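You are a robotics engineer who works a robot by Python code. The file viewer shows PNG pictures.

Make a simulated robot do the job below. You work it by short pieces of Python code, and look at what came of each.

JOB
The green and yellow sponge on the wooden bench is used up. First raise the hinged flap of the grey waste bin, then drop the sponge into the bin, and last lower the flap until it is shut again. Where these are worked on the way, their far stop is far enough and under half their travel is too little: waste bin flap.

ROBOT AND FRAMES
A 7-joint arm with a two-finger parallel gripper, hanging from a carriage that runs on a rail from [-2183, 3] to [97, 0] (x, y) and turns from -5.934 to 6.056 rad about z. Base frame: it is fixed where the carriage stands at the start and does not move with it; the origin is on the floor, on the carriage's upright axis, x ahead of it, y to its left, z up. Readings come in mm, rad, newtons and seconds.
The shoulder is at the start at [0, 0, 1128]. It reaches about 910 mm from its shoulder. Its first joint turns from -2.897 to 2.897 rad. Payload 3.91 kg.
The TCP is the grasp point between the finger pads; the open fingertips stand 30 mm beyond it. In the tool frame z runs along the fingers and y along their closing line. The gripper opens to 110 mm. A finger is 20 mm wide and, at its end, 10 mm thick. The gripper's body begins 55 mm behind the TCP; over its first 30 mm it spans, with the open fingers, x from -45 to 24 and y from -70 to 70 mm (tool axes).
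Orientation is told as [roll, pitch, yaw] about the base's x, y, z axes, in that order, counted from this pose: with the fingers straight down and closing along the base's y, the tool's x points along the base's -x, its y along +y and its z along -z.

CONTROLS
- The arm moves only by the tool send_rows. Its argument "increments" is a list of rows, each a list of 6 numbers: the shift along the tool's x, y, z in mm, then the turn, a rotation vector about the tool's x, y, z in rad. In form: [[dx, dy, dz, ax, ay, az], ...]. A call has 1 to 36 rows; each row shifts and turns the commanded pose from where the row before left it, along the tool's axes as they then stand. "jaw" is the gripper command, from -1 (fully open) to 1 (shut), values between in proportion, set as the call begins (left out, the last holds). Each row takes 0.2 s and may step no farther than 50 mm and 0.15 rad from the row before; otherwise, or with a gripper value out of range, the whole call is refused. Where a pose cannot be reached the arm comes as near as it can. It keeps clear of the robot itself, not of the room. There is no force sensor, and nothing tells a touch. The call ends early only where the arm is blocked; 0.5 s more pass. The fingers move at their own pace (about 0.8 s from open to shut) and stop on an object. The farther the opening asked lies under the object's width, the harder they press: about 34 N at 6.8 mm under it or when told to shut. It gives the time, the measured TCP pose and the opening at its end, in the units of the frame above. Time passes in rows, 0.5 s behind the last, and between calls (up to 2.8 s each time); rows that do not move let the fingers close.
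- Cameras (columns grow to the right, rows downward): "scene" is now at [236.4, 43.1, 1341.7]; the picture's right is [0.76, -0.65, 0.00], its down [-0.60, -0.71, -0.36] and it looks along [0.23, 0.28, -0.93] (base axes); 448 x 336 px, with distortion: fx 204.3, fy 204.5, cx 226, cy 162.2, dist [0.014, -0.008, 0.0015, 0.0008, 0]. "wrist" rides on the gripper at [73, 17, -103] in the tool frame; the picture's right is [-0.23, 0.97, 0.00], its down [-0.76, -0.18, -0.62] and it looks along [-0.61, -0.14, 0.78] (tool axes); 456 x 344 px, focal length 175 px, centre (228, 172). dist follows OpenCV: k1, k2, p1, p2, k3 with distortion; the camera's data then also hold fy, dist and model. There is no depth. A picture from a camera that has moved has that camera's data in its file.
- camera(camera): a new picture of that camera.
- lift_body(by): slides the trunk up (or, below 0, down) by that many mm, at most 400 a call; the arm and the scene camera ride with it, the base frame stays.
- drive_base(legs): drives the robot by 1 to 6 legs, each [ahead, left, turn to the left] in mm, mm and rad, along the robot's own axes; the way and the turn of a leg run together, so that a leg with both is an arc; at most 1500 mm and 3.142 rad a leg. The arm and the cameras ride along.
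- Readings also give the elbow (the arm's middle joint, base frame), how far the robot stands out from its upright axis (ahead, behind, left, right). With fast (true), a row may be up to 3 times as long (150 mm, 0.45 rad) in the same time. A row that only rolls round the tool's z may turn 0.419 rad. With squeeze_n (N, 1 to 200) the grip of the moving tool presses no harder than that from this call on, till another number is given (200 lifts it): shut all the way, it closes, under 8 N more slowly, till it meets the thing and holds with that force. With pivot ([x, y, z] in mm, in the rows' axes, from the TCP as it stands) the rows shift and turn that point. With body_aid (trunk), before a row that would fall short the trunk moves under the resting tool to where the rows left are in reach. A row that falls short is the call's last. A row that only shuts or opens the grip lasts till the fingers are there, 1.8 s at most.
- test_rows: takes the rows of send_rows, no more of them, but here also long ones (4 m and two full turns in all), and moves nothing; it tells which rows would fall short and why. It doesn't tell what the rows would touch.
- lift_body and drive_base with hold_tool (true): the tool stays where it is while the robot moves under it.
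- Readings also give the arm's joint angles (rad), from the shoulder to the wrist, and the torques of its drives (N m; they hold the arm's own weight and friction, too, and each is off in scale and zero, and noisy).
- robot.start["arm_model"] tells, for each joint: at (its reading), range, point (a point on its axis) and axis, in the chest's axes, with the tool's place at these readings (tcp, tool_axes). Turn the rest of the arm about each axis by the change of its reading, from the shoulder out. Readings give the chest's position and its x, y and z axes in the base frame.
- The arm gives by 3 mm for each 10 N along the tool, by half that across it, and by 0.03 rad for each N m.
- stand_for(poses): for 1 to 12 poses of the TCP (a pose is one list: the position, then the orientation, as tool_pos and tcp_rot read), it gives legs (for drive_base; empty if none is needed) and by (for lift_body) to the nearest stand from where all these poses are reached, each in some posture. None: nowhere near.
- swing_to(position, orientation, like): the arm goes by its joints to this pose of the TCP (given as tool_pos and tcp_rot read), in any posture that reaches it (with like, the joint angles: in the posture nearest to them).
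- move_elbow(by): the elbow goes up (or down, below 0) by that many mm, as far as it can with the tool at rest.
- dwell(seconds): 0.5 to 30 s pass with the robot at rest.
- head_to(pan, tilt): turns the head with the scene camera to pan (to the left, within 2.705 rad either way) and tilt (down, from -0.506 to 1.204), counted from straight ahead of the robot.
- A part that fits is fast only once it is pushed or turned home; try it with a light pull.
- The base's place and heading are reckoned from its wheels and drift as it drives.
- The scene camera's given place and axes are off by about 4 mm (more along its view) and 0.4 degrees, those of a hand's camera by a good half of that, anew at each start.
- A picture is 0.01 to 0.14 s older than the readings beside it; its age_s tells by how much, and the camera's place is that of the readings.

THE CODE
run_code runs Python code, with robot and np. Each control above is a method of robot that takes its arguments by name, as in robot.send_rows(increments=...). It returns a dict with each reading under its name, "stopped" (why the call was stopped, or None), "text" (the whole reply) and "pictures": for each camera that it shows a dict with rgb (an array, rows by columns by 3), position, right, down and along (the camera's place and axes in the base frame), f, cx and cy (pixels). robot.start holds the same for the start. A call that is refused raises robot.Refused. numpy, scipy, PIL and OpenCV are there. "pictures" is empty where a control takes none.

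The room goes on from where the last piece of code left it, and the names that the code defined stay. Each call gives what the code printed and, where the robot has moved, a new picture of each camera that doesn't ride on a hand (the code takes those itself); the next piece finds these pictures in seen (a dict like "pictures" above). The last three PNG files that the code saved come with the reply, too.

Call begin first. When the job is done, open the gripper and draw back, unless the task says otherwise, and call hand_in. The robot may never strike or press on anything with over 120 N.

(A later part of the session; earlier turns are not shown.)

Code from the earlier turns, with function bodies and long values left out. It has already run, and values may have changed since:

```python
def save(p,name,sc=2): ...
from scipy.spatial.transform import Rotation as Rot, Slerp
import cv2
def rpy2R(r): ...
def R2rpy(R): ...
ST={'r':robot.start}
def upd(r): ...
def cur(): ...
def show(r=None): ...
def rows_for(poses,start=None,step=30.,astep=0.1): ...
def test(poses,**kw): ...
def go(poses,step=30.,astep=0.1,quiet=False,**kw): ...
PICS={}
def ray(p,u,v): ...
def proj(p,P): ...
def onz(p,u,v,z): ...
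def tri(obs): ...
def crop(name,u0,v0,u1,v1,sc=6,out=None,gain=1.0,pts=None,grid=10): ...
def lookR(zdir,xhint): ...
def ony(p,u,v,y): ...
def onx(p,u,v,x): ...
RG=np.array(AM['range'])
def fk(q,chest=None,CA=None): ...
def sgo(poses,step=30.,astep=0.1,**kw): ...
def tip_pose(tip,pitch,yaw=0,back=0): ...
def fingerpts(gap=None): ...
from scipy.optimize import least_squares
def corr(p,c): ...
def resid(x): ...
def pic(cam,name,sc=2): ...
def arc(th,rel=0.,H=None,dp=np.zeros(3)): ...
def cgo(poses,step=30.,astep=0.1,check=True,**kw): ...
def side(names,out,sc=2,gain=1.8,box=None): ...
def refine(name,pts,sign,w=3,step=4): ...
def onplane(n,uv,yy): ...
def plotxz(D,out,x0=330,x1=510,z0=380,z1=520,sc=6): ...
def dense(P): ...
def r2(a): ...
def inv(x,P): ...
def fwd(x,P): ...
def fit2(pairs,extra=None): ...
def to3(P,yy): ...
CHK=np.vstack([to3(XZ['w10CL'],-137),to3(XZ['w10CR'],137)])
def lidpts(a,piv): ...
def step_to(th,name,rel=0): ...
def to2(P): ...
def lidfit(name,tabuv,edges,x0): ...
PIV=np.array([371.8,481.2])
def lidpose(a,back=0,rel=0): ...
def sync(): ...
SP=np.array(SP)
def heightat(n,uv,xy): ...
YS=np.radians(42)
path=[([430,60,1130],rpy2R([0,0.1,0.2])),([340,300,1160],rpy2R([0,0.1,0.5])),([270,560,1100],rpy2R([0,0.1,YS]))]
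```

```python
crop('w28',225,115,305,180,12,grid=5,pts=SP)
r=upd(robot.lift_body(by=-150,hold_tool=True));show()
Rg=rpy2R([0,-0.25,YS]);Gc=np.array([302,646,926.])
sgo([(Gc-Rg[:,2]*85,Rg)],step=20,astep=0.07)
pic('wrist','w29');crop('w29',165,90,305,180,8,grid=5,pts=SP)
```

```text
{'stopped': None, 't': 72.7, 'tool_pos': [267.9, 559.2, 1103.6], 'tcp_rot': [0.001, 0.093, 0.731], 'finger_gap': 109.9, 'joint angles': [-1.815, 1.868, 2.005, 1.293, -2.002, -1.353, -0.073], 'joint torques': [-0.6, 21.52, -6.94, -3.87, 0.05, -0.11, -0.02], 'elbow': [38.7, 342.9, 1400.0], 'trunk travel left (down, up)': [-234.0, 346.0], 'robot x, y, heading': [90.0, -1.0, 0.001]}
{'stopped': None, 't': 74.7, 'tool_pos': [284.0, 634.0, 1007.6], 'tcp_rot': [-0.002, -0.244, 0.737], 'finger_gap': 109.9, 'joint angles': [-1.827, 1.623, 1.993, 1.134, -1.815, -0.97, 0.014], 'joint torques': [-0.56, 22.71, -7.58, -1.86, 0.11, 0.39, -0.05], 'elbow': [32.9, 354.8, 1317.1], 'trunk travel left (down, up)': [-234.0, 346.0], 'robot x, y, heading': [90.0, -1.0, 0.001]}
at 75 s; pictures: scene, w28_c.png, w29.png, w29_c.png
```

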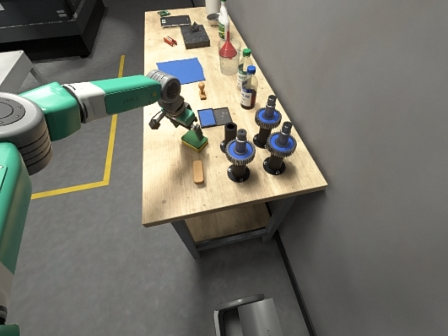

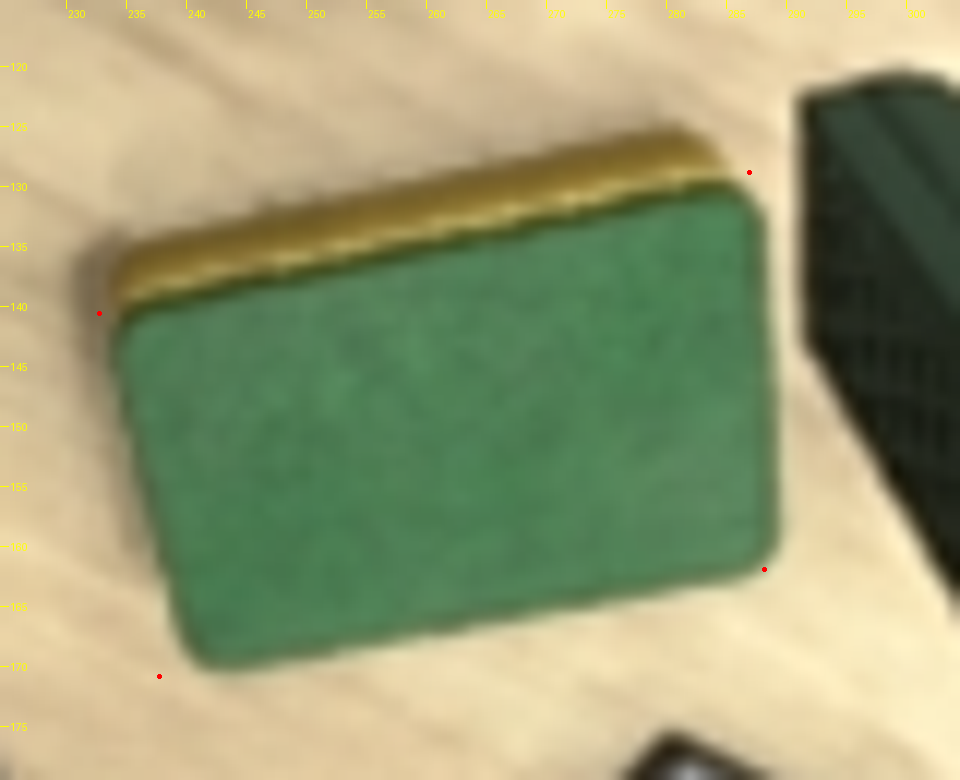

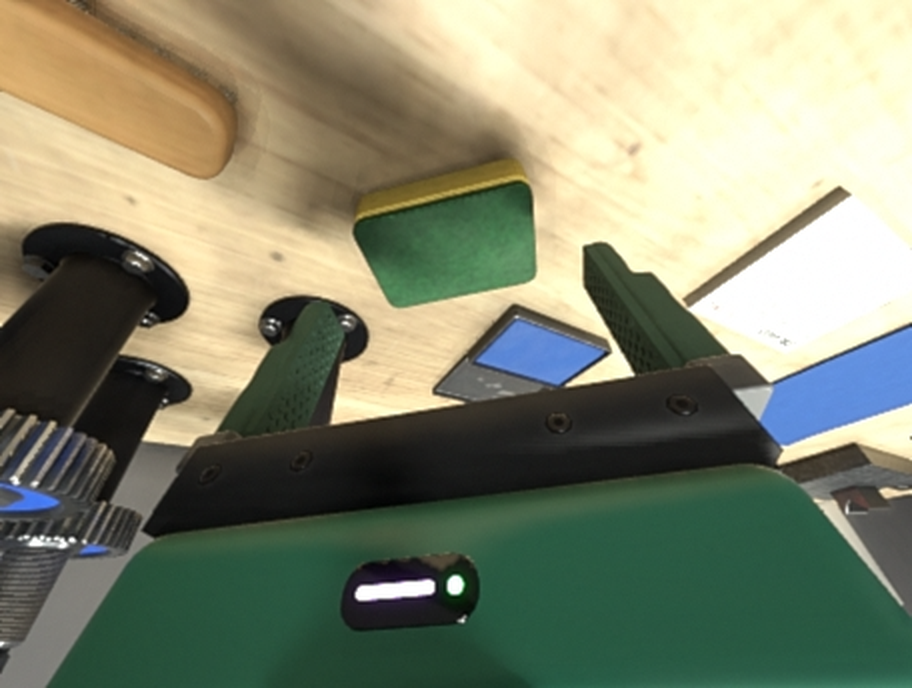

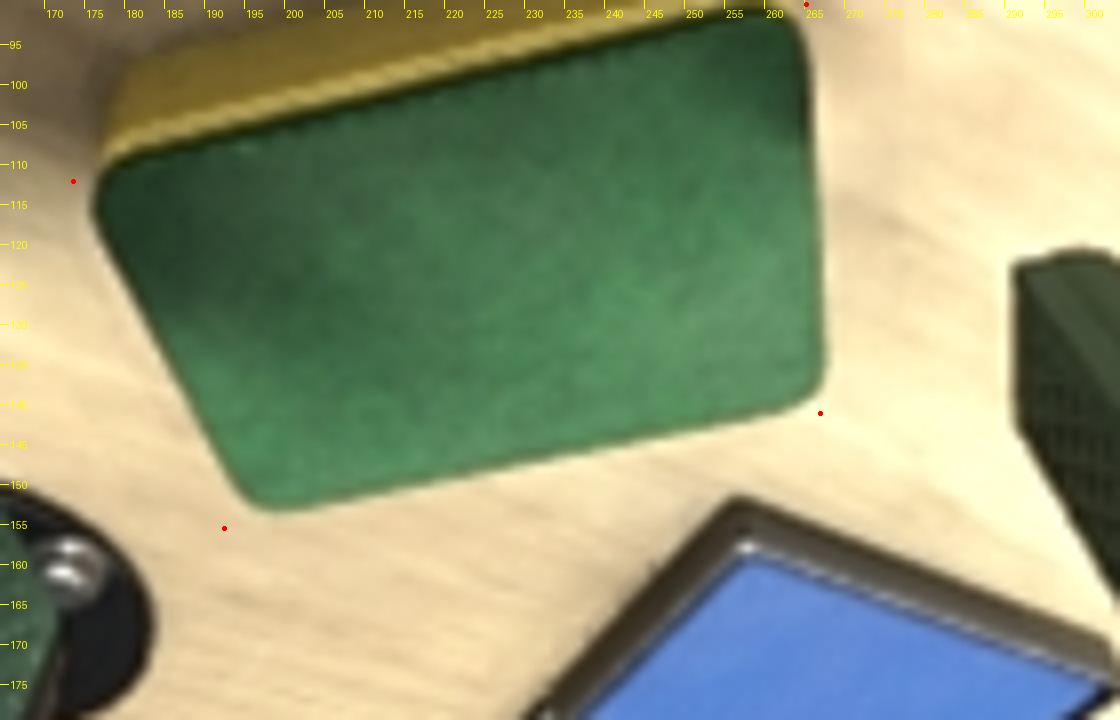

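```python
S2=[]
for a,b in [((289.8,162),(268,139.5)),((240,171),(195.7,154.3)),((233.5,141.5),(173.5,111.5)),((288,129.8),(265,89.8))]:
    P,e=tri([('w28',*a),('w29',*b)]);S2.append(P);print(P,e)
S2=np.array(S2);print(S2.mean(0),[np.linalg.norm(S2[i]-S2[(i+1)%4]) for i in range(4)])
d=(S2[0]-S2[1])+(S2[3]-S2[2]);print(np.degrees(np.arctan2(d[1],d[0]))-90)
print('knot',tri([('w28',203.7,154),('w29',138,127.7),('s27',217.3,175.8),('s2',109,62.5)]),tri([('w28',203.7,154),('w29',138,127.7)]))
print(np.array([onz(PICS['w29'],*b,934) for b in [(268,139.5),(195.7,154.3),(173.5,111.5),(265,89.8)]]).mean(0))
```

```text
[295.813 705.639 930.11 ] [0.64, 0.96]
[356.723 635.023 932.947] [0.3, 0.48]
[309.968 593.411 932.645] [0.73, 1.4]
[248.656 662.103 931.03 ] [0.77, 1.37]
[302.79  649.044 931.683] [np.float64(93.29884381487886), np.float64(62.59113739058734), np.float64(92.0888164107366), np.float64(64.18723057780639)]
41.26210104241679
knot (array([375.342, 561.454, 900.244]), [0.72, 0.32, 0.51, 0.78]) (array([373.699, 562.02 , 902.924]), [0.35, 0.64])
[301.281 646.73  934.   ]
at 75 s; pictures: none, as the robot has not moved
```

```python
Rg=rpy2R([0,-0.25,np.radians(41.4)]);Gc=np.array([302,648,921.])
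sgo([(Gc-Rg[:,2]*50,Rg)],step=10)
pic('wrist','w30');crop('w30',140,80,325,190,6,grid=10,pts=np.vstack([S2,fingerpts()]))
p,R=cur();print('sponge corners in tool',(S2-p)@R)
```

```text
{'stopped': None, 't': 75.8, 'tool_pos': [293.5, 638.5, 970.1], 'tcp_rot': [0.004, -0.252, 0.725], 'finger_gap': 109.9, 'joint angles': [-1.775, 1.553, 2.019, 1.047, -1.801, -0.925, 0.047], 'joint torques': [-0.72, 23.19, -7.01, -2.57, 0.11, 0.38, -0.05], 'elbow': [52.0, 355.6, 1294.7], 'trunk travel left (down, up)': [-234.0, 346.0], 'robot x, y, heading': [90.0, -1.0, 0.001]}
sponge corners in tool [[-34.821  48.518  50.454]
 [-34.33  -44.716  47.026]
 [ 26.358 -44.797  31.711]
 [ 27.09   47.271  33.558]]
at 76 s; pictures: scene, w30.png, w30_c.png
```

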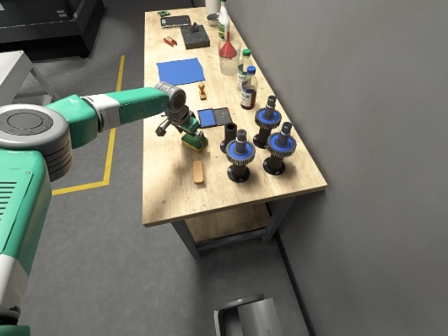

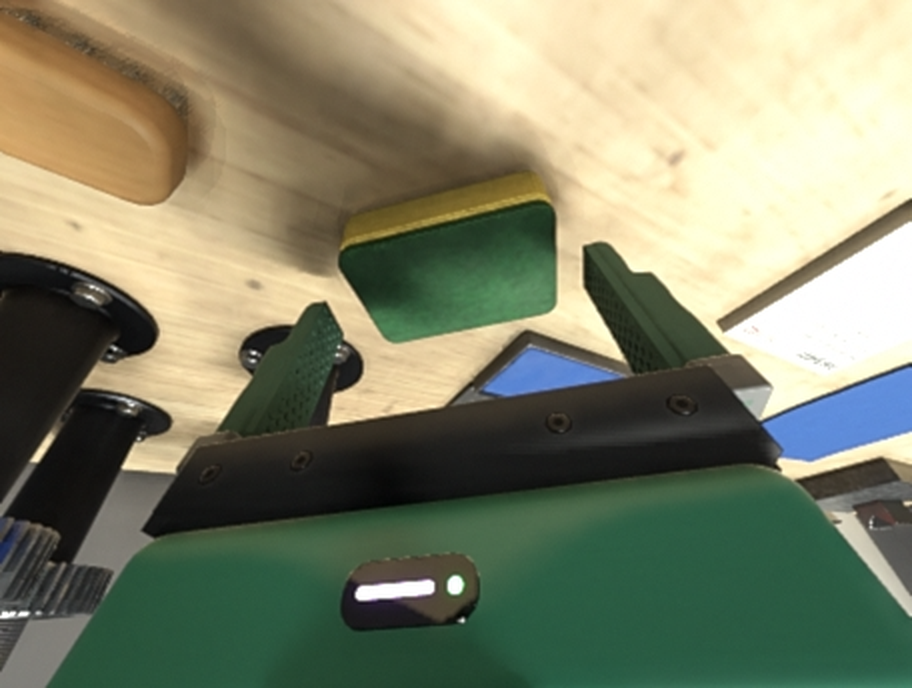

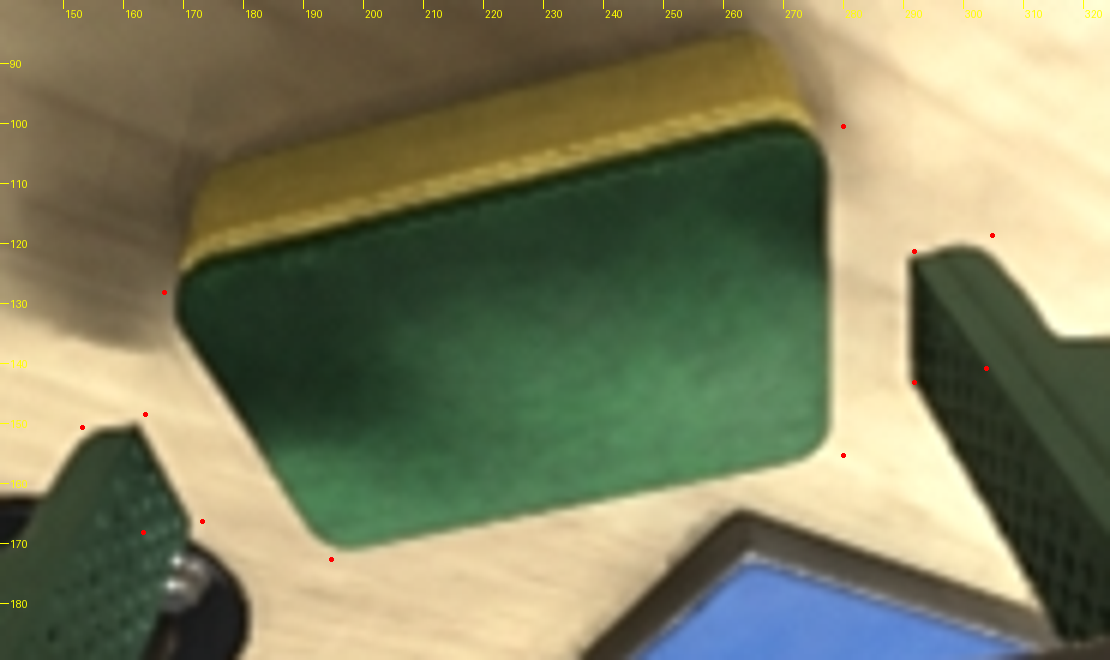

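```python
r=upd(robot.send_rows(increments=[[0,0.2,8,0,0,0]]*4));show()
r=upd(robot.send_rows(increments=[[0,0,0,0,0,0]]*5,jaw=1,squeeze_n=12));show()
pic('wrist','w31')
p,R=cur()
sgo([(p+np.array([0,0,20]),R)],step=8)
p,R=cur()
sgo([(p+np.array([-25,-20,110]),R)],step=20)
pic('wrist','w32')
```

```text
{'stopped': None, 't': 77.1, 'tool_pos': [300.7, 644.1, 940.0], 'tcp_rot': [0.002, -0.251, 0.724], 'finger_gap': 109.9, 'joint angles': [-1.724, 1.478, 2.011, 0.937, -1.787, -0.913, 0.094], 'joint torques': [-0.72, 23.99, -6.41, -1.68, 0.14, 0.33, -0.12], 'elbow': [70.1, 352.2, 1266.5], 'trunk travel left (down, up)': [-239.0, 341.0], 'robot x, y, heading': [90.0, -1.0, 0.001]}
{'stopped': None, 't': 82.7, 'tool_pos': [300.5, 644.3, 939.9], 'tcp_rot': [0.008, -0.252, 0.726], 'finger_gap': 64.6, 'joint angles': [-1.726, 1.477, 2.009, 0.941, -1.777, -0.913, 0.087], 'joint torques': [-0.67, 21.64, -6.4, -1.93, -0.01, 0.19, -0.04], 'elbow': [70.1, 352.2, 1266.5], 'trunk travel left (down, up)': [-239.0, 341.0], 'robot x, y, heading': [90.0, -1.0, 0.001]}
{'stopped': None, 't': 83.8, 'tool_pos': [298.8, 645.3, 959.8], 'tcp_rot': [0.008, -0.252, 0.726], 'finger_gap': 58.8, 'joint angles': [-1.742, 1.515, 2.009, 0.977, -1.789, -0.927, 0.073], 'joint torques': [-1.44, 24.4, -5.93, -2.35, 0.16, 0.24, -0.08], 'elbow': [63.3, 354.6, 1280.9], 'trunk travel left (down, up)': [-239.0, 341.0], 'robot x, y, heading': [90.0, -1.0, 0.001]}
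{'stopped': None, 't': 85.6, 'tool_pos': [276.8, 624.1, 1070.4], 'tcp_rot': [0.005, -0.253, 0.724], 'finger_gap': 44.7, 'joint angles': [-1.901, 1.738, 1.934, 1.271, -1.836, -1.028, -0.026], 'joint torques': [-1.67, 22.85, -8.68, -2.32, 0.13, 0.31, -0.08], 'elbow': [12.0, 345.5, 1359.9], 'trunk travel left (down, up)': [-234.0, 346.0], 'robot x, y, heading': [90.0, -1.0, 0.001]}
at 86 s; pictures: scene, w31.png, w32.png
```

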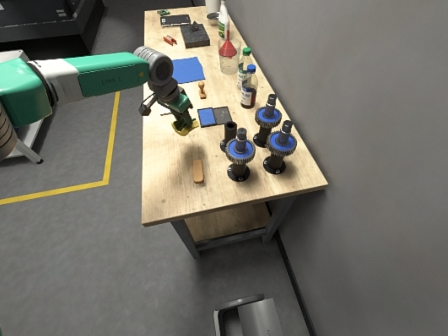

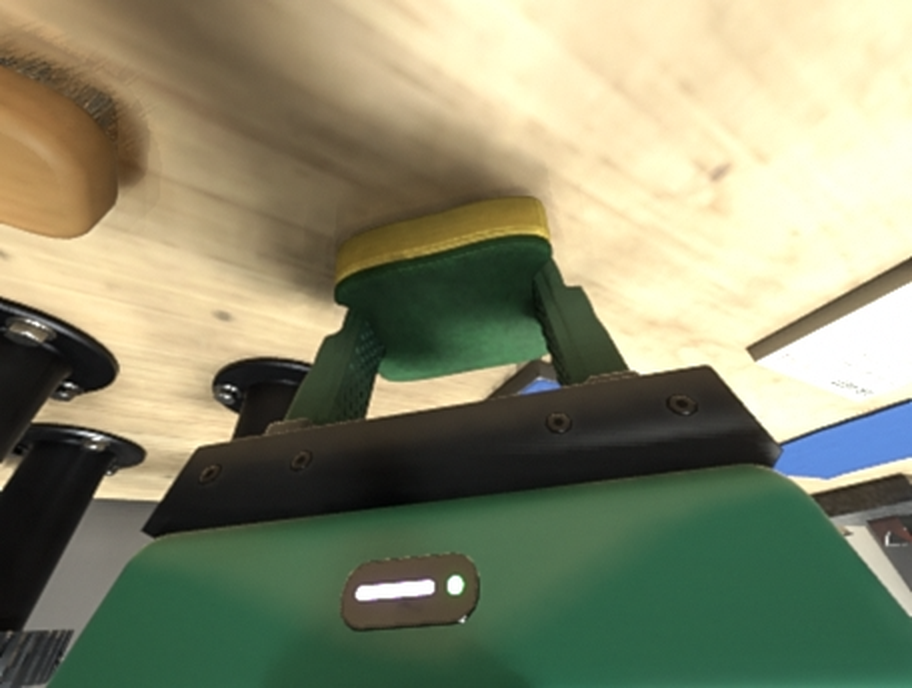

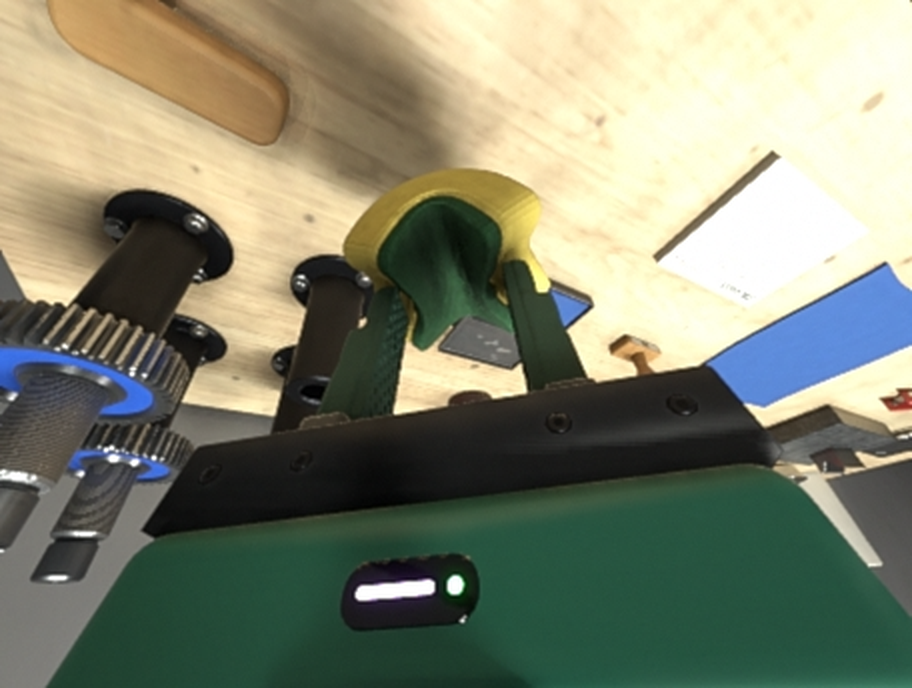

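```python
def jaw_for(g): return 1-2*g/110.
p,R=cur()
r=go([(np.array([295,642,975.]),R)],step=22,jaw=jaw_for(50))
pic('wrist','w33')
```

```text
{'stopped': None, 't': 88.0, 'tool_pos': [293.4, 642.8, 972.3], 'tcp_rot': [0.001, -0.25, 0.722], 'finger_gap': 51.0, 'joint angles': [-1.78, 1.527, 1.965, 1.026, -1.761, -0.962, 0.065], 'joint torques': [-0.96, 22.74, -6.72, -1.12, 0.06, 0.27, -0.11], 'elbow': [50.5, 352.9, 1285.6], 'trunk travel left (down, up)': [-234.0, 346.0], 'robot x, y, heading': [90.0, -1.0, 0.001]}
at 88 s; pictures: scene, w33.png
```

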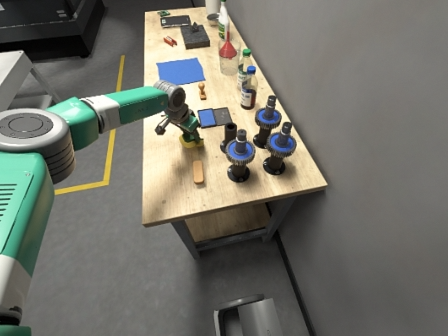

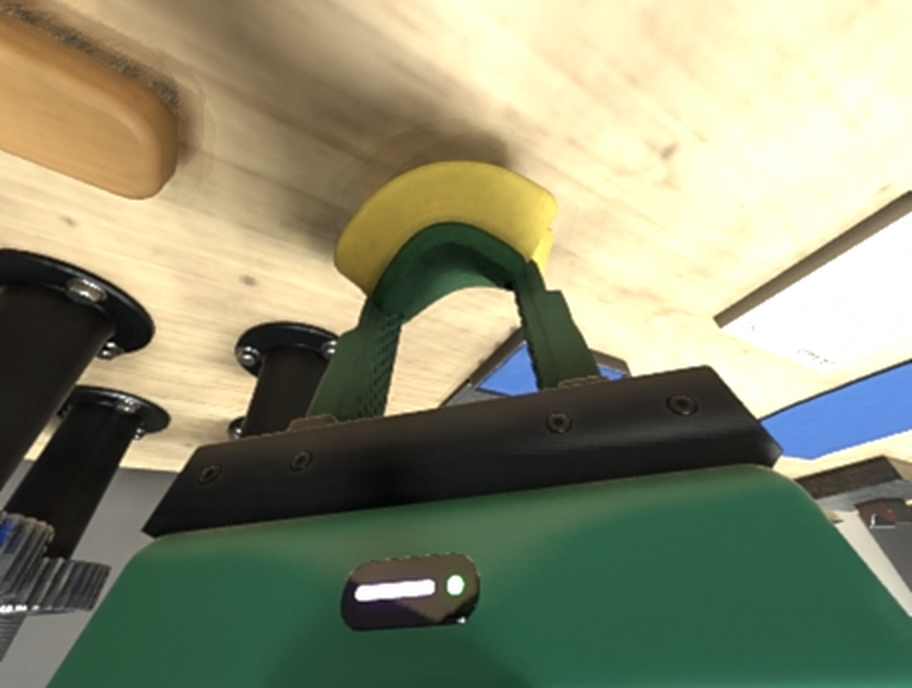

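```python
for g,dz in [(62,5),(74,6),(86,4),(110,0)]:
    r=upd(robot.send_rows(increments=[[0,0,dz/2,0,0,0]]*2,jaw=jaw_for(g)));print(r['finger_gap'],r['tool_pos'])
pic('wrist','w34')
sgo([(Gc-Rg[:,2]*100,rpy2R([0,-0.1,YS]))],step=15)
pic('wrist','w35')
```

```text
63.1 [292.9, 645.0, 968.3]
73.1 [294.0, 646.1, 965.2]
86.4 [296.1, 647.1, 960.3]
109.8 [293.8, 645.4, 958.8]
{'stopped': None, 't': 92.6, 'tool_pos': [285.8, 631.7, 1019.0], 'tcp_rot': [-0.004, -0.098, 0.734], 'finger_gap': 109.8, 'joint angles': [-1.742, 1.618, 1.958, 0.995, -1.843, -1.18, 0.066], 'joint torques': [-0.81, 23.2, -6.95, -2.08, 0.09, -0.03, 0.07], 'elbow': [62.2, 359.4, 1310.6], 'trunk travel left (down, up)': [-238.0, 342.0], 'robot x, y, heading': [90.0, -1.0, 0.001]}
at 93 s; pictures: scene, w34.png, w35.png
```

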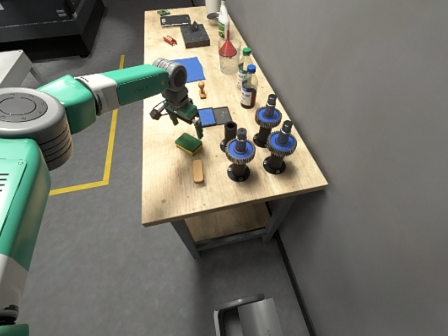

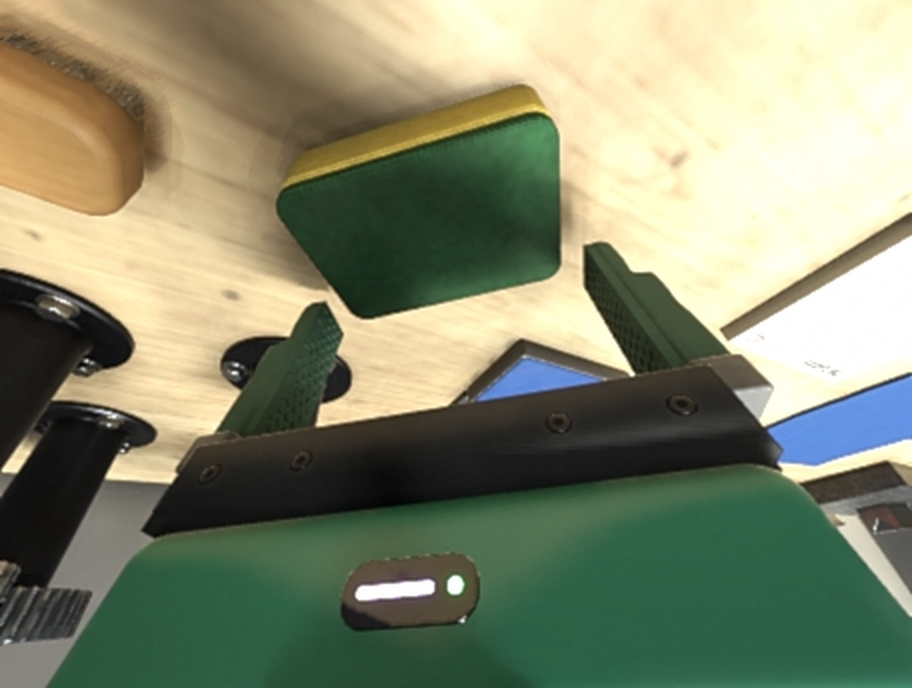

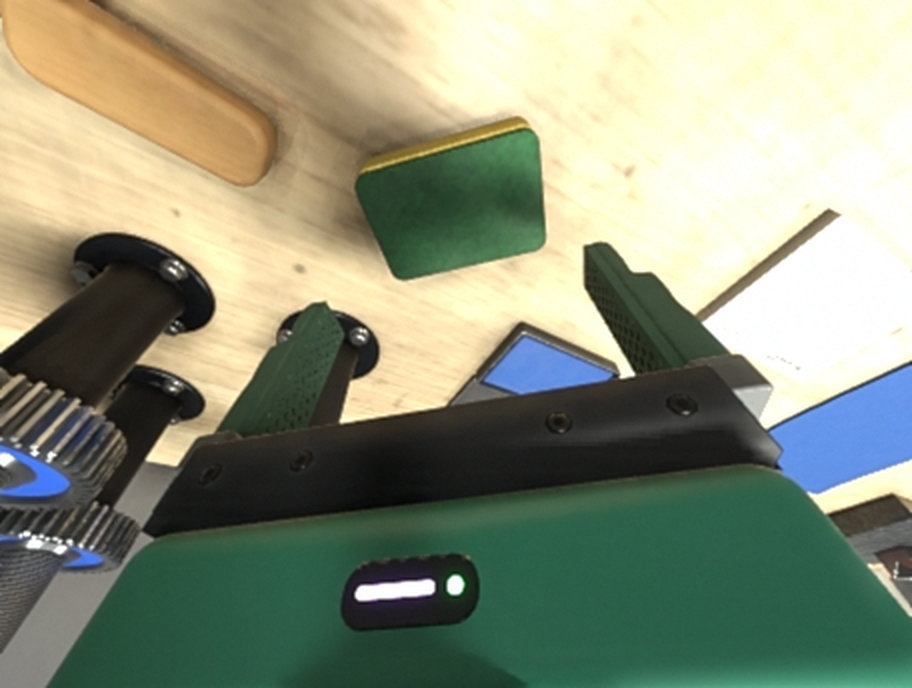

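```python
def rectfit(name,z):
    a=PICS[name]['rgb'].astype(float);m=((a[...,1]>a[...,0]*1.25)&(a[...,1]>a[...,2]*1.05)).astype(np.uint8)
    n,lab=cv2.connectedComponents(m);l=lab[seed[1],seed[0]];mm=(lab==l).astype(np.uint8)
    c=max(cv2.findContours(mm,cv2.RETR_EXTERNAL,cv2.CHAIN_APPROX_NONE)[0],key=len)[:,0]
    P=np.array([onz(PICS[name],u,v,z)[:2] for u,v in c],np.float32);return cv2.minAreaRect(P)
for z in (930,933,936):
    seed=(225,100);print(z,rectfit('w35',z));seed=(215,105);print(z,rectfit('w34',z))
```

```text
930 ((278.7144775390625, 632.0744018554688), (62.90407943725586, 92.0256118774414), 43.123687744140625)
930 ((279.940185546875, 631.7410278320312), (64.07546997070312, 92.41036224365234), 43.271053314208984)
933 ((277.601318359375, 631.3905639648438), (61.88296890258789, 90.53174591064453), 43.123661041259766)
933 ((278.0191955566406, 630.73193359375), (62.32720184326172, 89.88890075683594), 43.27109146118164)
936 ((276.4882507324219, 630.7066650390625), (60.86185073852539, 89.03791809082031), 43.12370300292969)
936 ((276.09820556640625, 629.7229614257812), (60.578880310058594, 87.3675537109375), 43.271114349365234)
at 93 s; pictures: none, as the robot has not moved
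```

```python
Rg=rpy2R([0,-0.15,np.radians(43.2)]);Gc=np.array([277.8,631.2,918.])
sgo([(Gc-Rg[:,2]*52,Rg)],step=12)
p,R=cur();tgt=Gc-Rg[:,2]*18.5;print(tgt,(Gc-p)@R)
sgo([(tgt,Rg)],step=8)
pic('wrist','w36')
r=upd(robot.send_rows(increments=[[0,0,0,0,0,0]]*3,jaw=jaw_for(88),squeeze_n=200));print(r['finger_gap'])
r=upd(robot.send_rows(increments=[[0,0,0,0,0,0]]*3,jaw=jaw_for(78)));show()
p,R=cur()
sgo([(p+np.array([0,0,40]),R)],step=8)
pic('wrist','w37')
r=upd(robot.dwell(seconds=3));show()
pic('wrist','w38')
```

```text
{'stopped': None, 't': 94.0, 'tool_pos': [270.9, 625.8, 968.6], 'tcp_rot': [0.003, -0.145, 0.753], 'finger_gap': 109.8, 'joint angles': [-1.801, 1.548, 1.979, 1.061, -1.758, -1.059, 0.014], 'joint torques': [-0.98, 23.82, -7.2, -1.86, 0.06, 0.2, -0.16], 'elbow': [44.3, 356.8, 1291.1], 'trunk travel left (down, up)': [-233.0, 347.0], 'robot x, y, heading': [90.0, -1.0, 0.001]}
[275.785 629.307 936.292] [-1.324 -0.932 51.327]
{'stopped': None, 't': 95.4, 'tool_pos': [277.2, 628.5, 936.8], 'tcp_rot': [-0.001, -0.157, 0.756], 'finger_gap': 109.8, 'joint angles': [-1.766, 1.522, 2.018, 1.005, -1.787, -1.012, 0.042], 'joint torques': [-1.63, 23.86, -6.51, -1.98, 0.02, 0.29, 0.06], 'elbow': [52.7, 354.4, 1268.0], 'trunk travel left (down, up)': [-233.0, 347.0], 'robot x, y, heading': [90.0, -1.0, 0.001]}
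88.6
{'stopped': None, 't': 97.8, 'tool_pos': [277.1, 628.7, 937.2], 'tcp_rot': [0.001, -0.157, 0.756], 'finger_gap': 78.2, 'joint angles': [-1.766, 1.522, 2.018, 1.005, -1.785, -1.012, 0.04], 'joint torques': [-0.89, 22.77, -7.05, -2.44, -0.02, 0.01, 0.05], 'elbow': [53.7, 354.6, 1269.8], 'trunk travel left (down, up)': [-223.0, 357.0], 'robot x, y, heading': [90.0, -1.0, 0.001]}
{'stopped': None, 't': 99.3, 'tool_pos': [276.5, 628.9, 977.3], 'tcp_rot': [-0.001, -0.157, 0.756], 'finger_gap': 78.1, 'joint angles': [-1.792, 1.567, 1.986, 1.056, -1.785, -1.052, 0.021], 'joint torques': [-0.77, 23.15, -7.32, -2.27, 0.02, 0.03, 0.15], 'elbow': [45.7, 352.1, 1298.6], 'trunk travel left (down, up)': [-231.0, 349.0], 'robot x, y, heading': [90.0, -1.0, 0.001]}
{'stopped': None, 't': 102.3, 'tool_pos': [276.3, 628.9, 977.0], 'tcp_rot': [0.001, -0.157, 0.756], 'finger_gap': 78.1, 'joint angles': [-1.792, 1.567, 1.986, 1.056, -1.785, -1.052, 0.021], 'joint torques': [-0.55, 23.21, -6.79, -2.39, 0.15, 0.19, -0.03], 'elbow': [45.7, 352.1, 1298.6], 'trunk travel left (down, up)': [-231.0, 349.0], 'robot x, y, heading': [90.0, -1.0, 0.001]}
at 102 s; pictures: scene, w36.png, w37.png, w38.png
```

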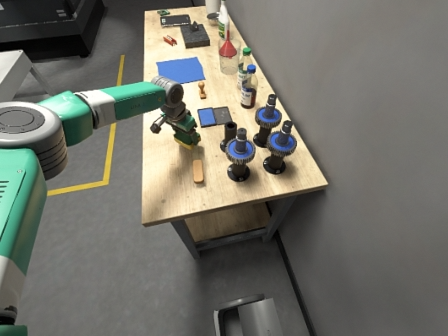

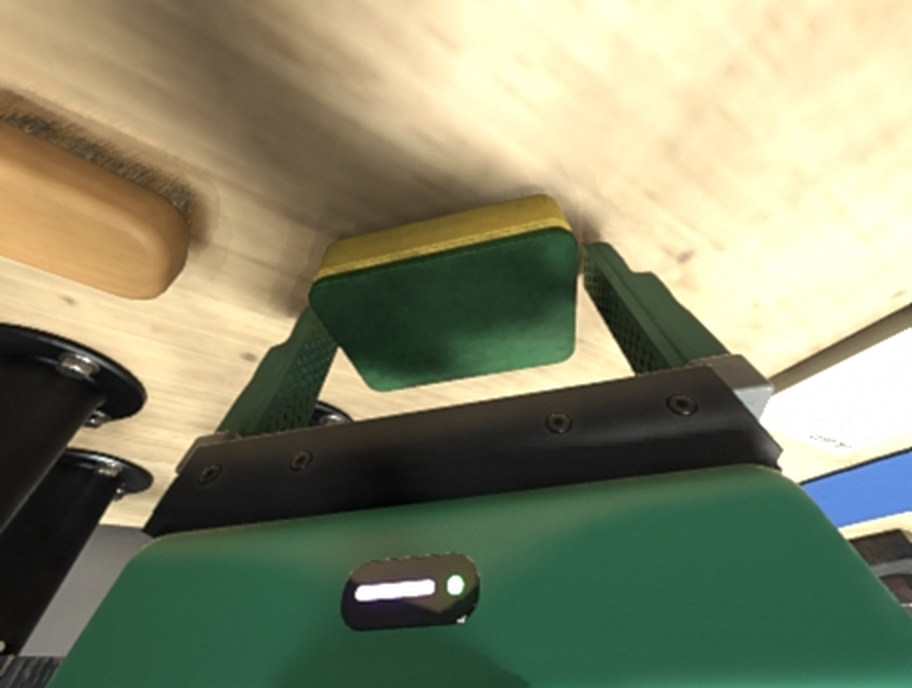

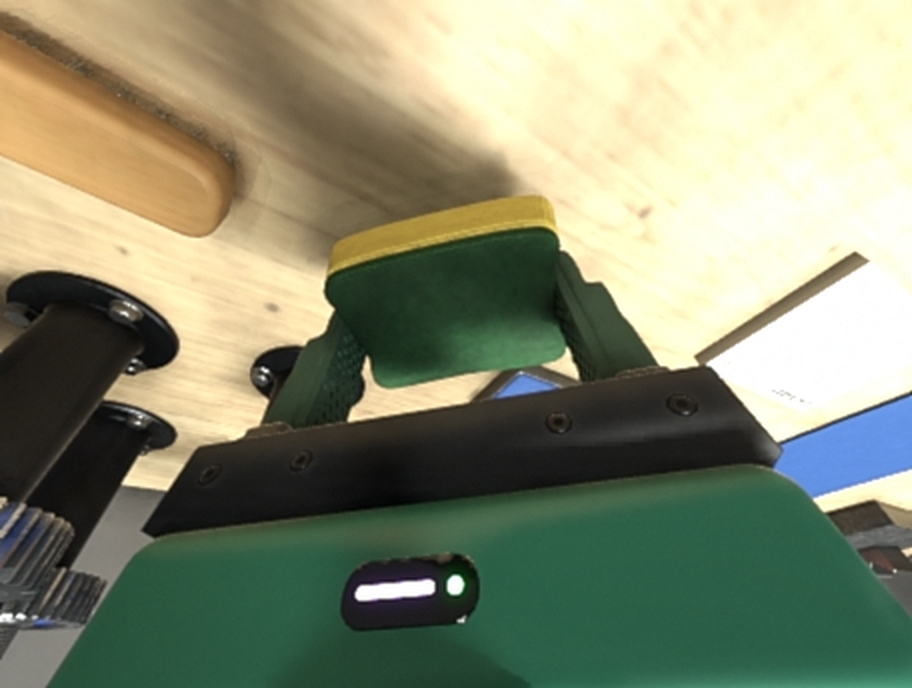

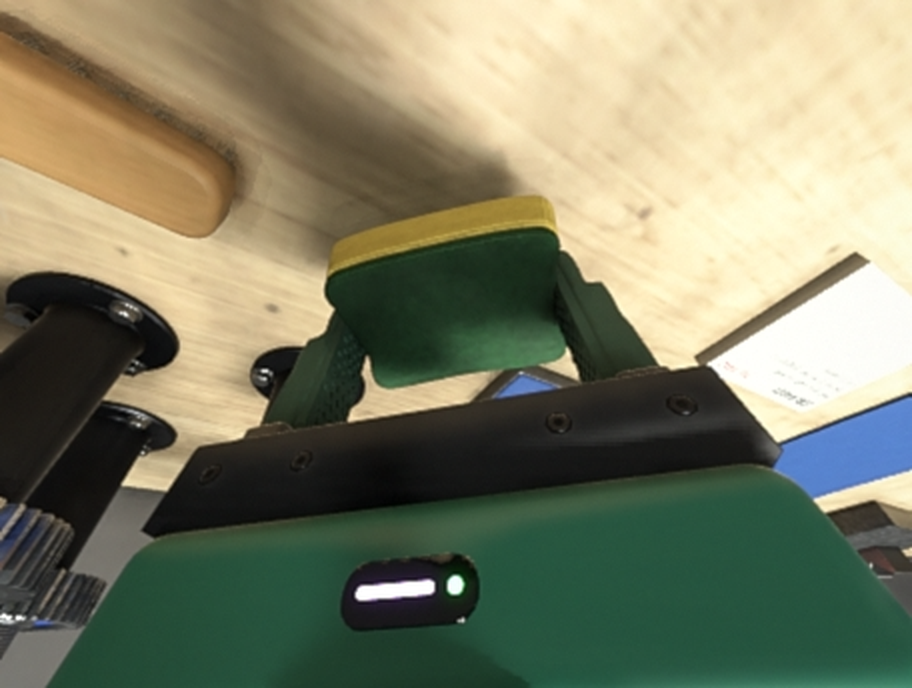

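```python
r=upd(robot.lift_body(by=150));show()
path=[([300,450,1140],rpy2R([0,-0.1,0.6])),([360,250,1120],rpy2R([0,-0.05,0.35])),([420,-50,1000],rpy2R([0,0.0,-0.02]))]
r=sgo(path,step=25)
pic('wrist','w39')
r=upd(robot.head_to(pan=-0.3,tilt=1.2));pic('scene','s39')
```

```text
{'stopped': None, 't': 104.6, 'tool_pos': [276.6, 629.4, 1127.7], 'tcp_rot': [0.001, -0.157, 0.756], 'finger_gap': 78.1, 'joint angles': [-1.791, 1.573, 1.995, 1.058, -1.794, -1.049, 0.021], 'joint torques': [-1.48, 23.98, -7.53, -1.89, -0.02, 0.07, -0.08], 'elbow': [46.7, 355.9, 1445.0], 'trunk travel left (down, up)': [-381.0, 199.0], 'robot x, y, heading': [90.0, -1.0, 0.001]}
{'stopped': None, 't': 111.4, 'tool_pos': [418.5, -51.4, 1003.1], 'tcp_rot': [-0.009, 0.0, -0.019], 'finger_gap': 78.1, 'joint angles': [-0.932, 1.304, 2.164, 2.094, -1.016, -1.22, -1.325], 'joint torques': [-1.17, 12.77, -6.64, 3.67, 0.14, 0.0, 0.09], 'elbow': [315.6, 253.5, 1344.2], 'trunk travel left (down, up)': [-381.0, 199.0], 'robot x, y, heading': [90.0, -1.0, 0.001]}
at 113 s; pictures: scene, w39.png, s39.png
```

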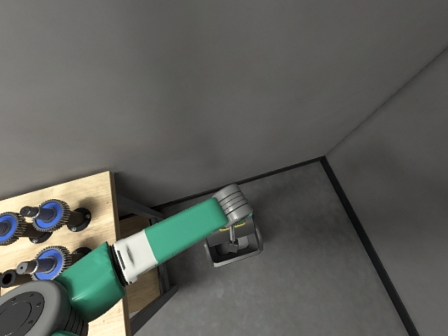

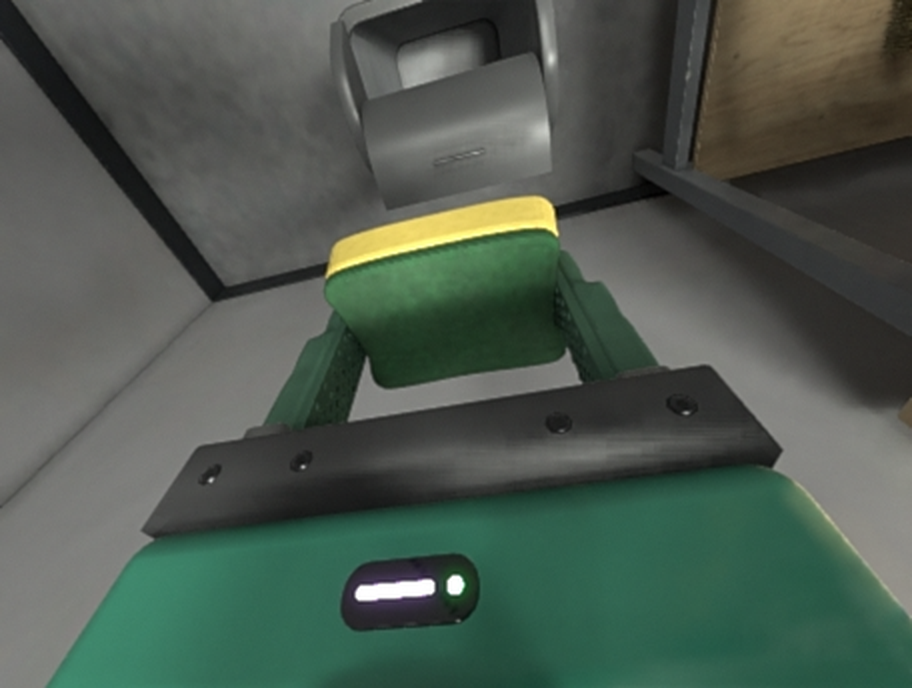

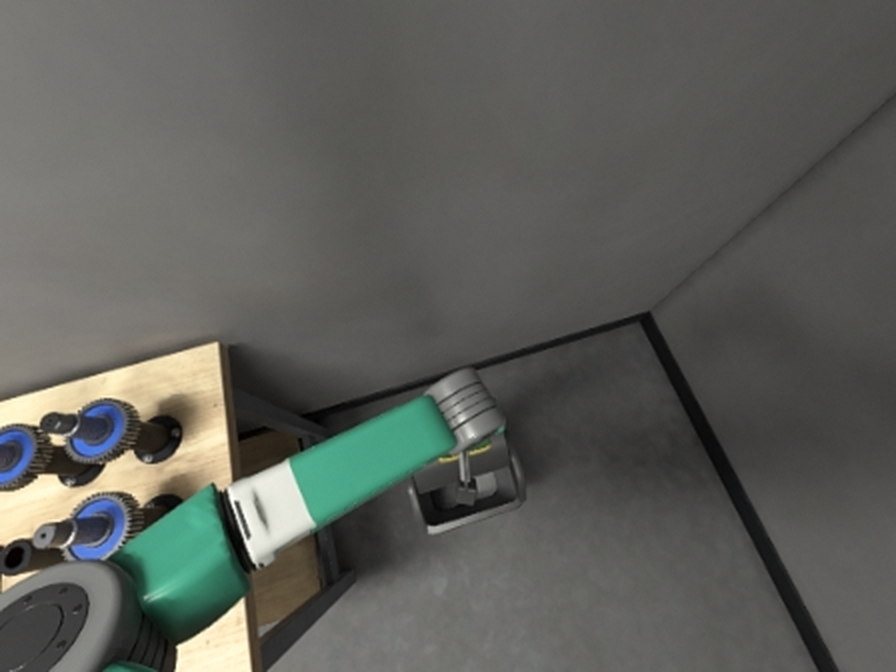

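```python
def ik(pose,qs,chest,j3=None):
    def f(q):
        p,R,_=fk(q,np.array(chest,float),np.eye(3))
        e=list(p-pose[0])+list(200*Rot.from_matrix(R@pose[1].T).as_rotvec())
        e+=list(0.5*(q-qs))
        if j3 is not None: e.append(100*(q[2]-j3))
        return e
    s=least_squares(f,np.clip(qs,RG[:,0]+1e-3,RG[:,1]-1e-3),bounds=(RG[:,0],RG[:,1]));return s.x,fk(s.x,np.array(chest,float),np.eye(3))[2][3],np.linalg.norm(s.fun[:6])
qs=np.array(ST['r']['joint angles'])
for tz,cz in [(880,1461),(600,1181),(520,1100),(410,1081)]:
  for j3 in (2.1,2.45):
    print(tz,cz,j3,*ik((np.array([305,-70,tz]),rpy2R([0,-0.2,-0.02])),qs,[90,0,cz],j3))
crop('w26',170,0,350,110,7,gain=1.8,grid=10)
print(to2(lidpts(1.056,PIV))[0][:12])
```

```text
880 1461 2.1 [-1.193  0.896  2.513  2.037 -0.352 -1.278 -1.393] [ 205.782  232.406 1215.162] 18.127704304777733
880 1461 2.45 [-1.193  0.923  2.566  2.056 -0.285 -1.237 -1.458] [ 206.549  238.406 1221.348] 6.008559628358425
600 1181 2.1 [-1.193  0.896  2.513  2.037 -0.352 -1.278 -1.393] [205.782 232.406 935.162] 18.127704304777733
600 1181 2.45 [-1.193  0.923  2.566  2.056 -0.285 -1.237 -1.458] [206.549 238.406 941.348] 6.008559628358425
520 1100 2.1 [-1.193  0.897  2.512  2.041 -0.353 -1.28  -1.393] [205.939 232.734 854.546] 18.107923815545185
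520 1100 2.45 [-1.193  0.925  2.566  2.059 -0.285 -1.238 -1.459] [206.686 238.794 860.802] 5.839609987201794
410 1081 2.1 [-1.192  0.746  2.545  1.715 -0.289 -1.091 -1.329] [190.327 195.359 798.823] 19.794750975777077
410 1081 2.45 [-1.192  0.758  2.566  1.725 -0.265 -1.076 -1.36 ] [190.795 198.39  801.114] 15.056408088971137
[[355.668 435.576]
 [356.079 440.601]
 [356.578 445.323]
 [357.297 449.697]
 [358.152 453.856]
 [359.04  458.018]
 [360.242 461.518]
 [361.396 465.017]
 [362.478 468.629]
 [363.745 471.795]
 [365.218 474.425]
 [366.555 477.364]]
at 113 s; pictures: w26_c.png
```

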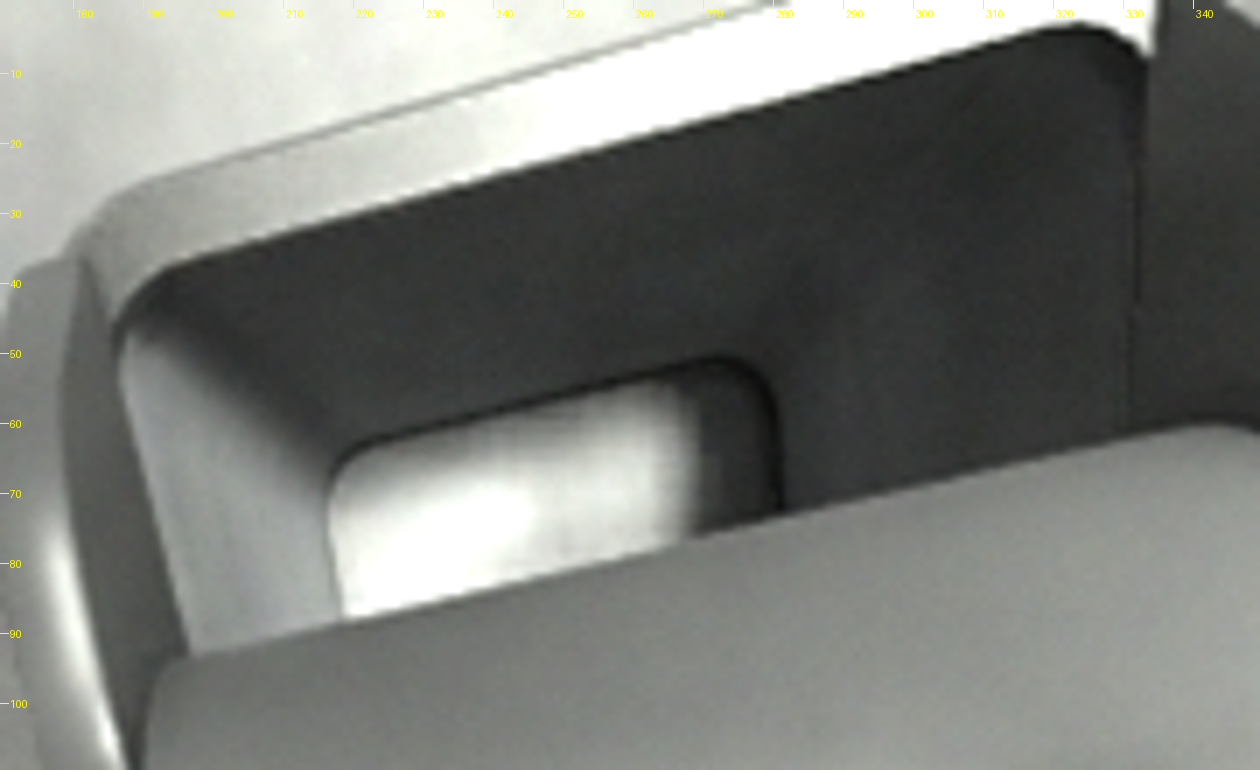

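```python
def ik(pose,qs,chest,j3):
    def f(q):
        p,R,_=fk(q,np.array(chest,float),np.eye(3))
        return list(p-pose[0])+list(200*Rot.from_matrix(R@pose[1].T).as_rotvec())+[100*(q[2]-j3)]
    s=least_squares(f,np.clip(qs,RG[:,0]+1e-3,RG[:,1]-1e-3),bounds=(RG[:,0],RG[:,1]));return s.x,fk(s.x,np.array(chest,float),np.eye(3))[2][3],round(np.linalg.norm(s.fun[:6]),1)
for bx in (90,0,-80,-150):
  for tz in (600,500,410):
    for j3 in (2.2,2.45):
      print(bx,tz,j3,*ik((np.array([305,-70,tz]),rpy2R([0,-0.2,-0.02])),qs,[bx,0,1081],j3))
print([onz(PICS['w26'],u,v,397) for u,v in [(200,35.5),(250,21.5),(310,6.3),(200,23),(250,8.5)]])
```

```text
90 600 2.2 [-1.194  1.027  2.431  2.342 -0.431 -1.459 -1.457] [219.253 260.215 872.586] 11.2
90 600 2.45 [-1.193  1.051  2.479  2.355 -0.372 -1.423 -1.501] [219.796 264.721 878.688] 1.4
90 500 2.2 [-1.193  0.905  2.529  2.043 -0.332 -1.265 -1.413] [206.058 234.367 837.162] 14.4
90 500 2.45 [-1.193  0.923  2.566  2.056 -0.285 -1.237 -1.458] [206.492 238.406 841.32 ] 6.0
90 410 2.2 [-1.193  0.756  2.562  1.723 -0.27  -1.079 -1.354] [190.687 197.867 800.705] 15.9
90 410 2.45 [-1.193  0.758  2.566  1.725 -0.265 -1.076 -1.36 ] [190.767 198.389 801.103] 15.1
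0 600 2.2 [-1.315  0.821  2.213  2.176 -0.451 -1.507 -1.09 ] [ 91.035 229.404 822.269] 0.7
0 600 2.45 [-0.668  1.476  2.45   2.177 -0.657 -1.007 -1.887] [ 290.482  198.982 1018.703] 0.0
0 500 2.2 [-1.315  0.724  2.301  1.889 -0.365 -1.292 -1.04 ] [ 81.914 202.821 798.142] 5.1
0 500 2.45 [-0.813  1.135  2.45   1.901 -0.511 -1.022 -1.645] [230.615 208.884 904.822] 0.0
0 410 2.2 [-1.315  0.579  2.31   1.571 -0.291 -1.09  -0.955] [ 70.759 160.922 769.628] 6.4
0 410 2.45 [-0.848  0.907  2.45   1.591 -0.426 -0.907 -1.509] [191.378 181.014 839.209] 0.0
-80 600 2.2 [-0.818  1.288  2.2    1.972 -0.801 -1.112 -1.441] [171.306 223.977 960.441] 0.0
-80 600 2.45 [-0.537  1.587  2.45   1.972 -0.869 -0.797 -1.786] [ 238.158  161.561 1058.019] 0.0
-80 500 2.2 [-0.886  0.985  2.2    1.704 -0.624 -1.074 -1.254] [123.251 200.802 866.004] 0.0
-80 500 2.45 [-0.573  1.29   2.45   1.704 -0.745 -0.799 -1.665] [213.351 160.907 954.87 ] 0.0
-80 410 2.2 [-0.817  0.819  2.2    1.385 -0.563 -0.901 -1.18 ] [109.644 157.754 822.149] 0.0
-80 410 2.45 [-0.536  1.063  2.45   1.385 -0.7   -0.696 -1.565] [187.298 131.071 882.942] 0.0
-150 600 2.2 [-0.663  1.392  2.2    1.756 -0.999 -0.95  -1.361] [141.31  189.219 996.208] 0.0
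-150 600 2.45 [-0.455  1.615  2.45   1.756 -1.104 -0.677 -1.574] [ 180.733  135.267 1067.835] 0.0
-150 500 2.2 [-0.648  1.133  2.2    1.485 -0.865 -0.891 -1.251] [117.682 164.608 910.396] 0.0
-150 500 2.45 [-0.445  1.338  2.45   1.485 -0.997 -0.658 -1.497] [166.642 124.515 971.052] 0.0
-150 410 2.2 [-0.533  0.952  2.2    1.137 -0.864 -0.726 -1.151] [103.898 114.699 856.869] 0.0
-150 410 2.45 [-0.367  1.105  2.45   1.136 -1.026 -0.551 -1.362] [142.998  86.956 895.406] 0.0
[array([ 257.089, -150.478,  397.   ]), array([258.409, -57.525, 397.   ]), array([261.968,  44.863, 397.   ]), array([ 239.764, -145.212,  397.   ]), array([241.058, -54.646, 397.   ])]
at 113 s; pictures: none, as the robot has not moved
```

```python
r=upd(robot.drive_base(legs=[[-210,0,0]],hold_tool=True));show()
sgo([([303,-60,990],rpy2R([0,-0.1,-0.02]))],step=25)
r=upd(robot.lift_body(by=-370));show()
r=upd(robot.head_to(pan=-0.2,tilt=1.2))
pic('wrist','w40');crop('w40',60,0,420,200,3,gain=1.6,grid=20,pts=np.vstack([CHK,lidpts(1.056,PIV),[[257.1,-150.5,397],[258.4,-57.5,397],[262,44.9,397]]]))
```

```text
{'stopped': None, 't': 118.4, 'tool_pos': [415.0, -54.7, 1005.2], 'tcp_rot': [-0.004, -0.001, -0.023], 'finger_gap': 78.1, 'joint angles': [-0.592, 1.286, 1.913, 1.335, -1.358, -1.178, -0.817], 'joint torques': [-0.9, 20.04, -7.85, 0.81, -0.06, -0.05, -0.05], 'elbow': [172.8, 156.5, 1346.0], 'trunk travel left (down, up)': [-381.0, 199.0], 'robot x, y, heading': [-122.7, 2.3, -0.006]}
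{'stopped': None, 't': 119.9, 'tool_pos': [301.6, -58.3, 989.9], 'tcp_rot': [0.0, -0.102, -0.021], 'finger_gap': 78.1, 'joint angles': [-0.803, 1.286, 2.084, 1.824, -1.033, -1.136, -1.21], 'joint torques': [-0.63, 15.17, -8.0, 1.67, 0.07, -0.08, 0.07], 'elbow': [130.9, 218.6, 1344.8], 'trunk travel left (down, up)': [-381.0, 199.0], 'robot x, y, heading': [-122.7, 2.3, -0.006]}
{'stopped': None, 't': 125.2, 'tool_pos': [302.0, -57.7, 619.9], 'tcp_rot': [-0.002, -0.098, -0.022], 'finger_gap': 78.1, 'joint angles': [-0.801, 1.286, 2.086, 1.82, -1.037, -1.134, -1.208], 'joint torques': [-0.97, 14.72, -7.53, 1.79, 0.02, 0.05, 0.08], 'elbow': [134.2, 218.9, 974.1], 'trunk travel left (down, up)': [-11.0, 569.0], 'robot x, y, heading': [-122.7, 2.3, -0.006]}
at 126 s; pictures: scene, w40.png, w40_c.png
```

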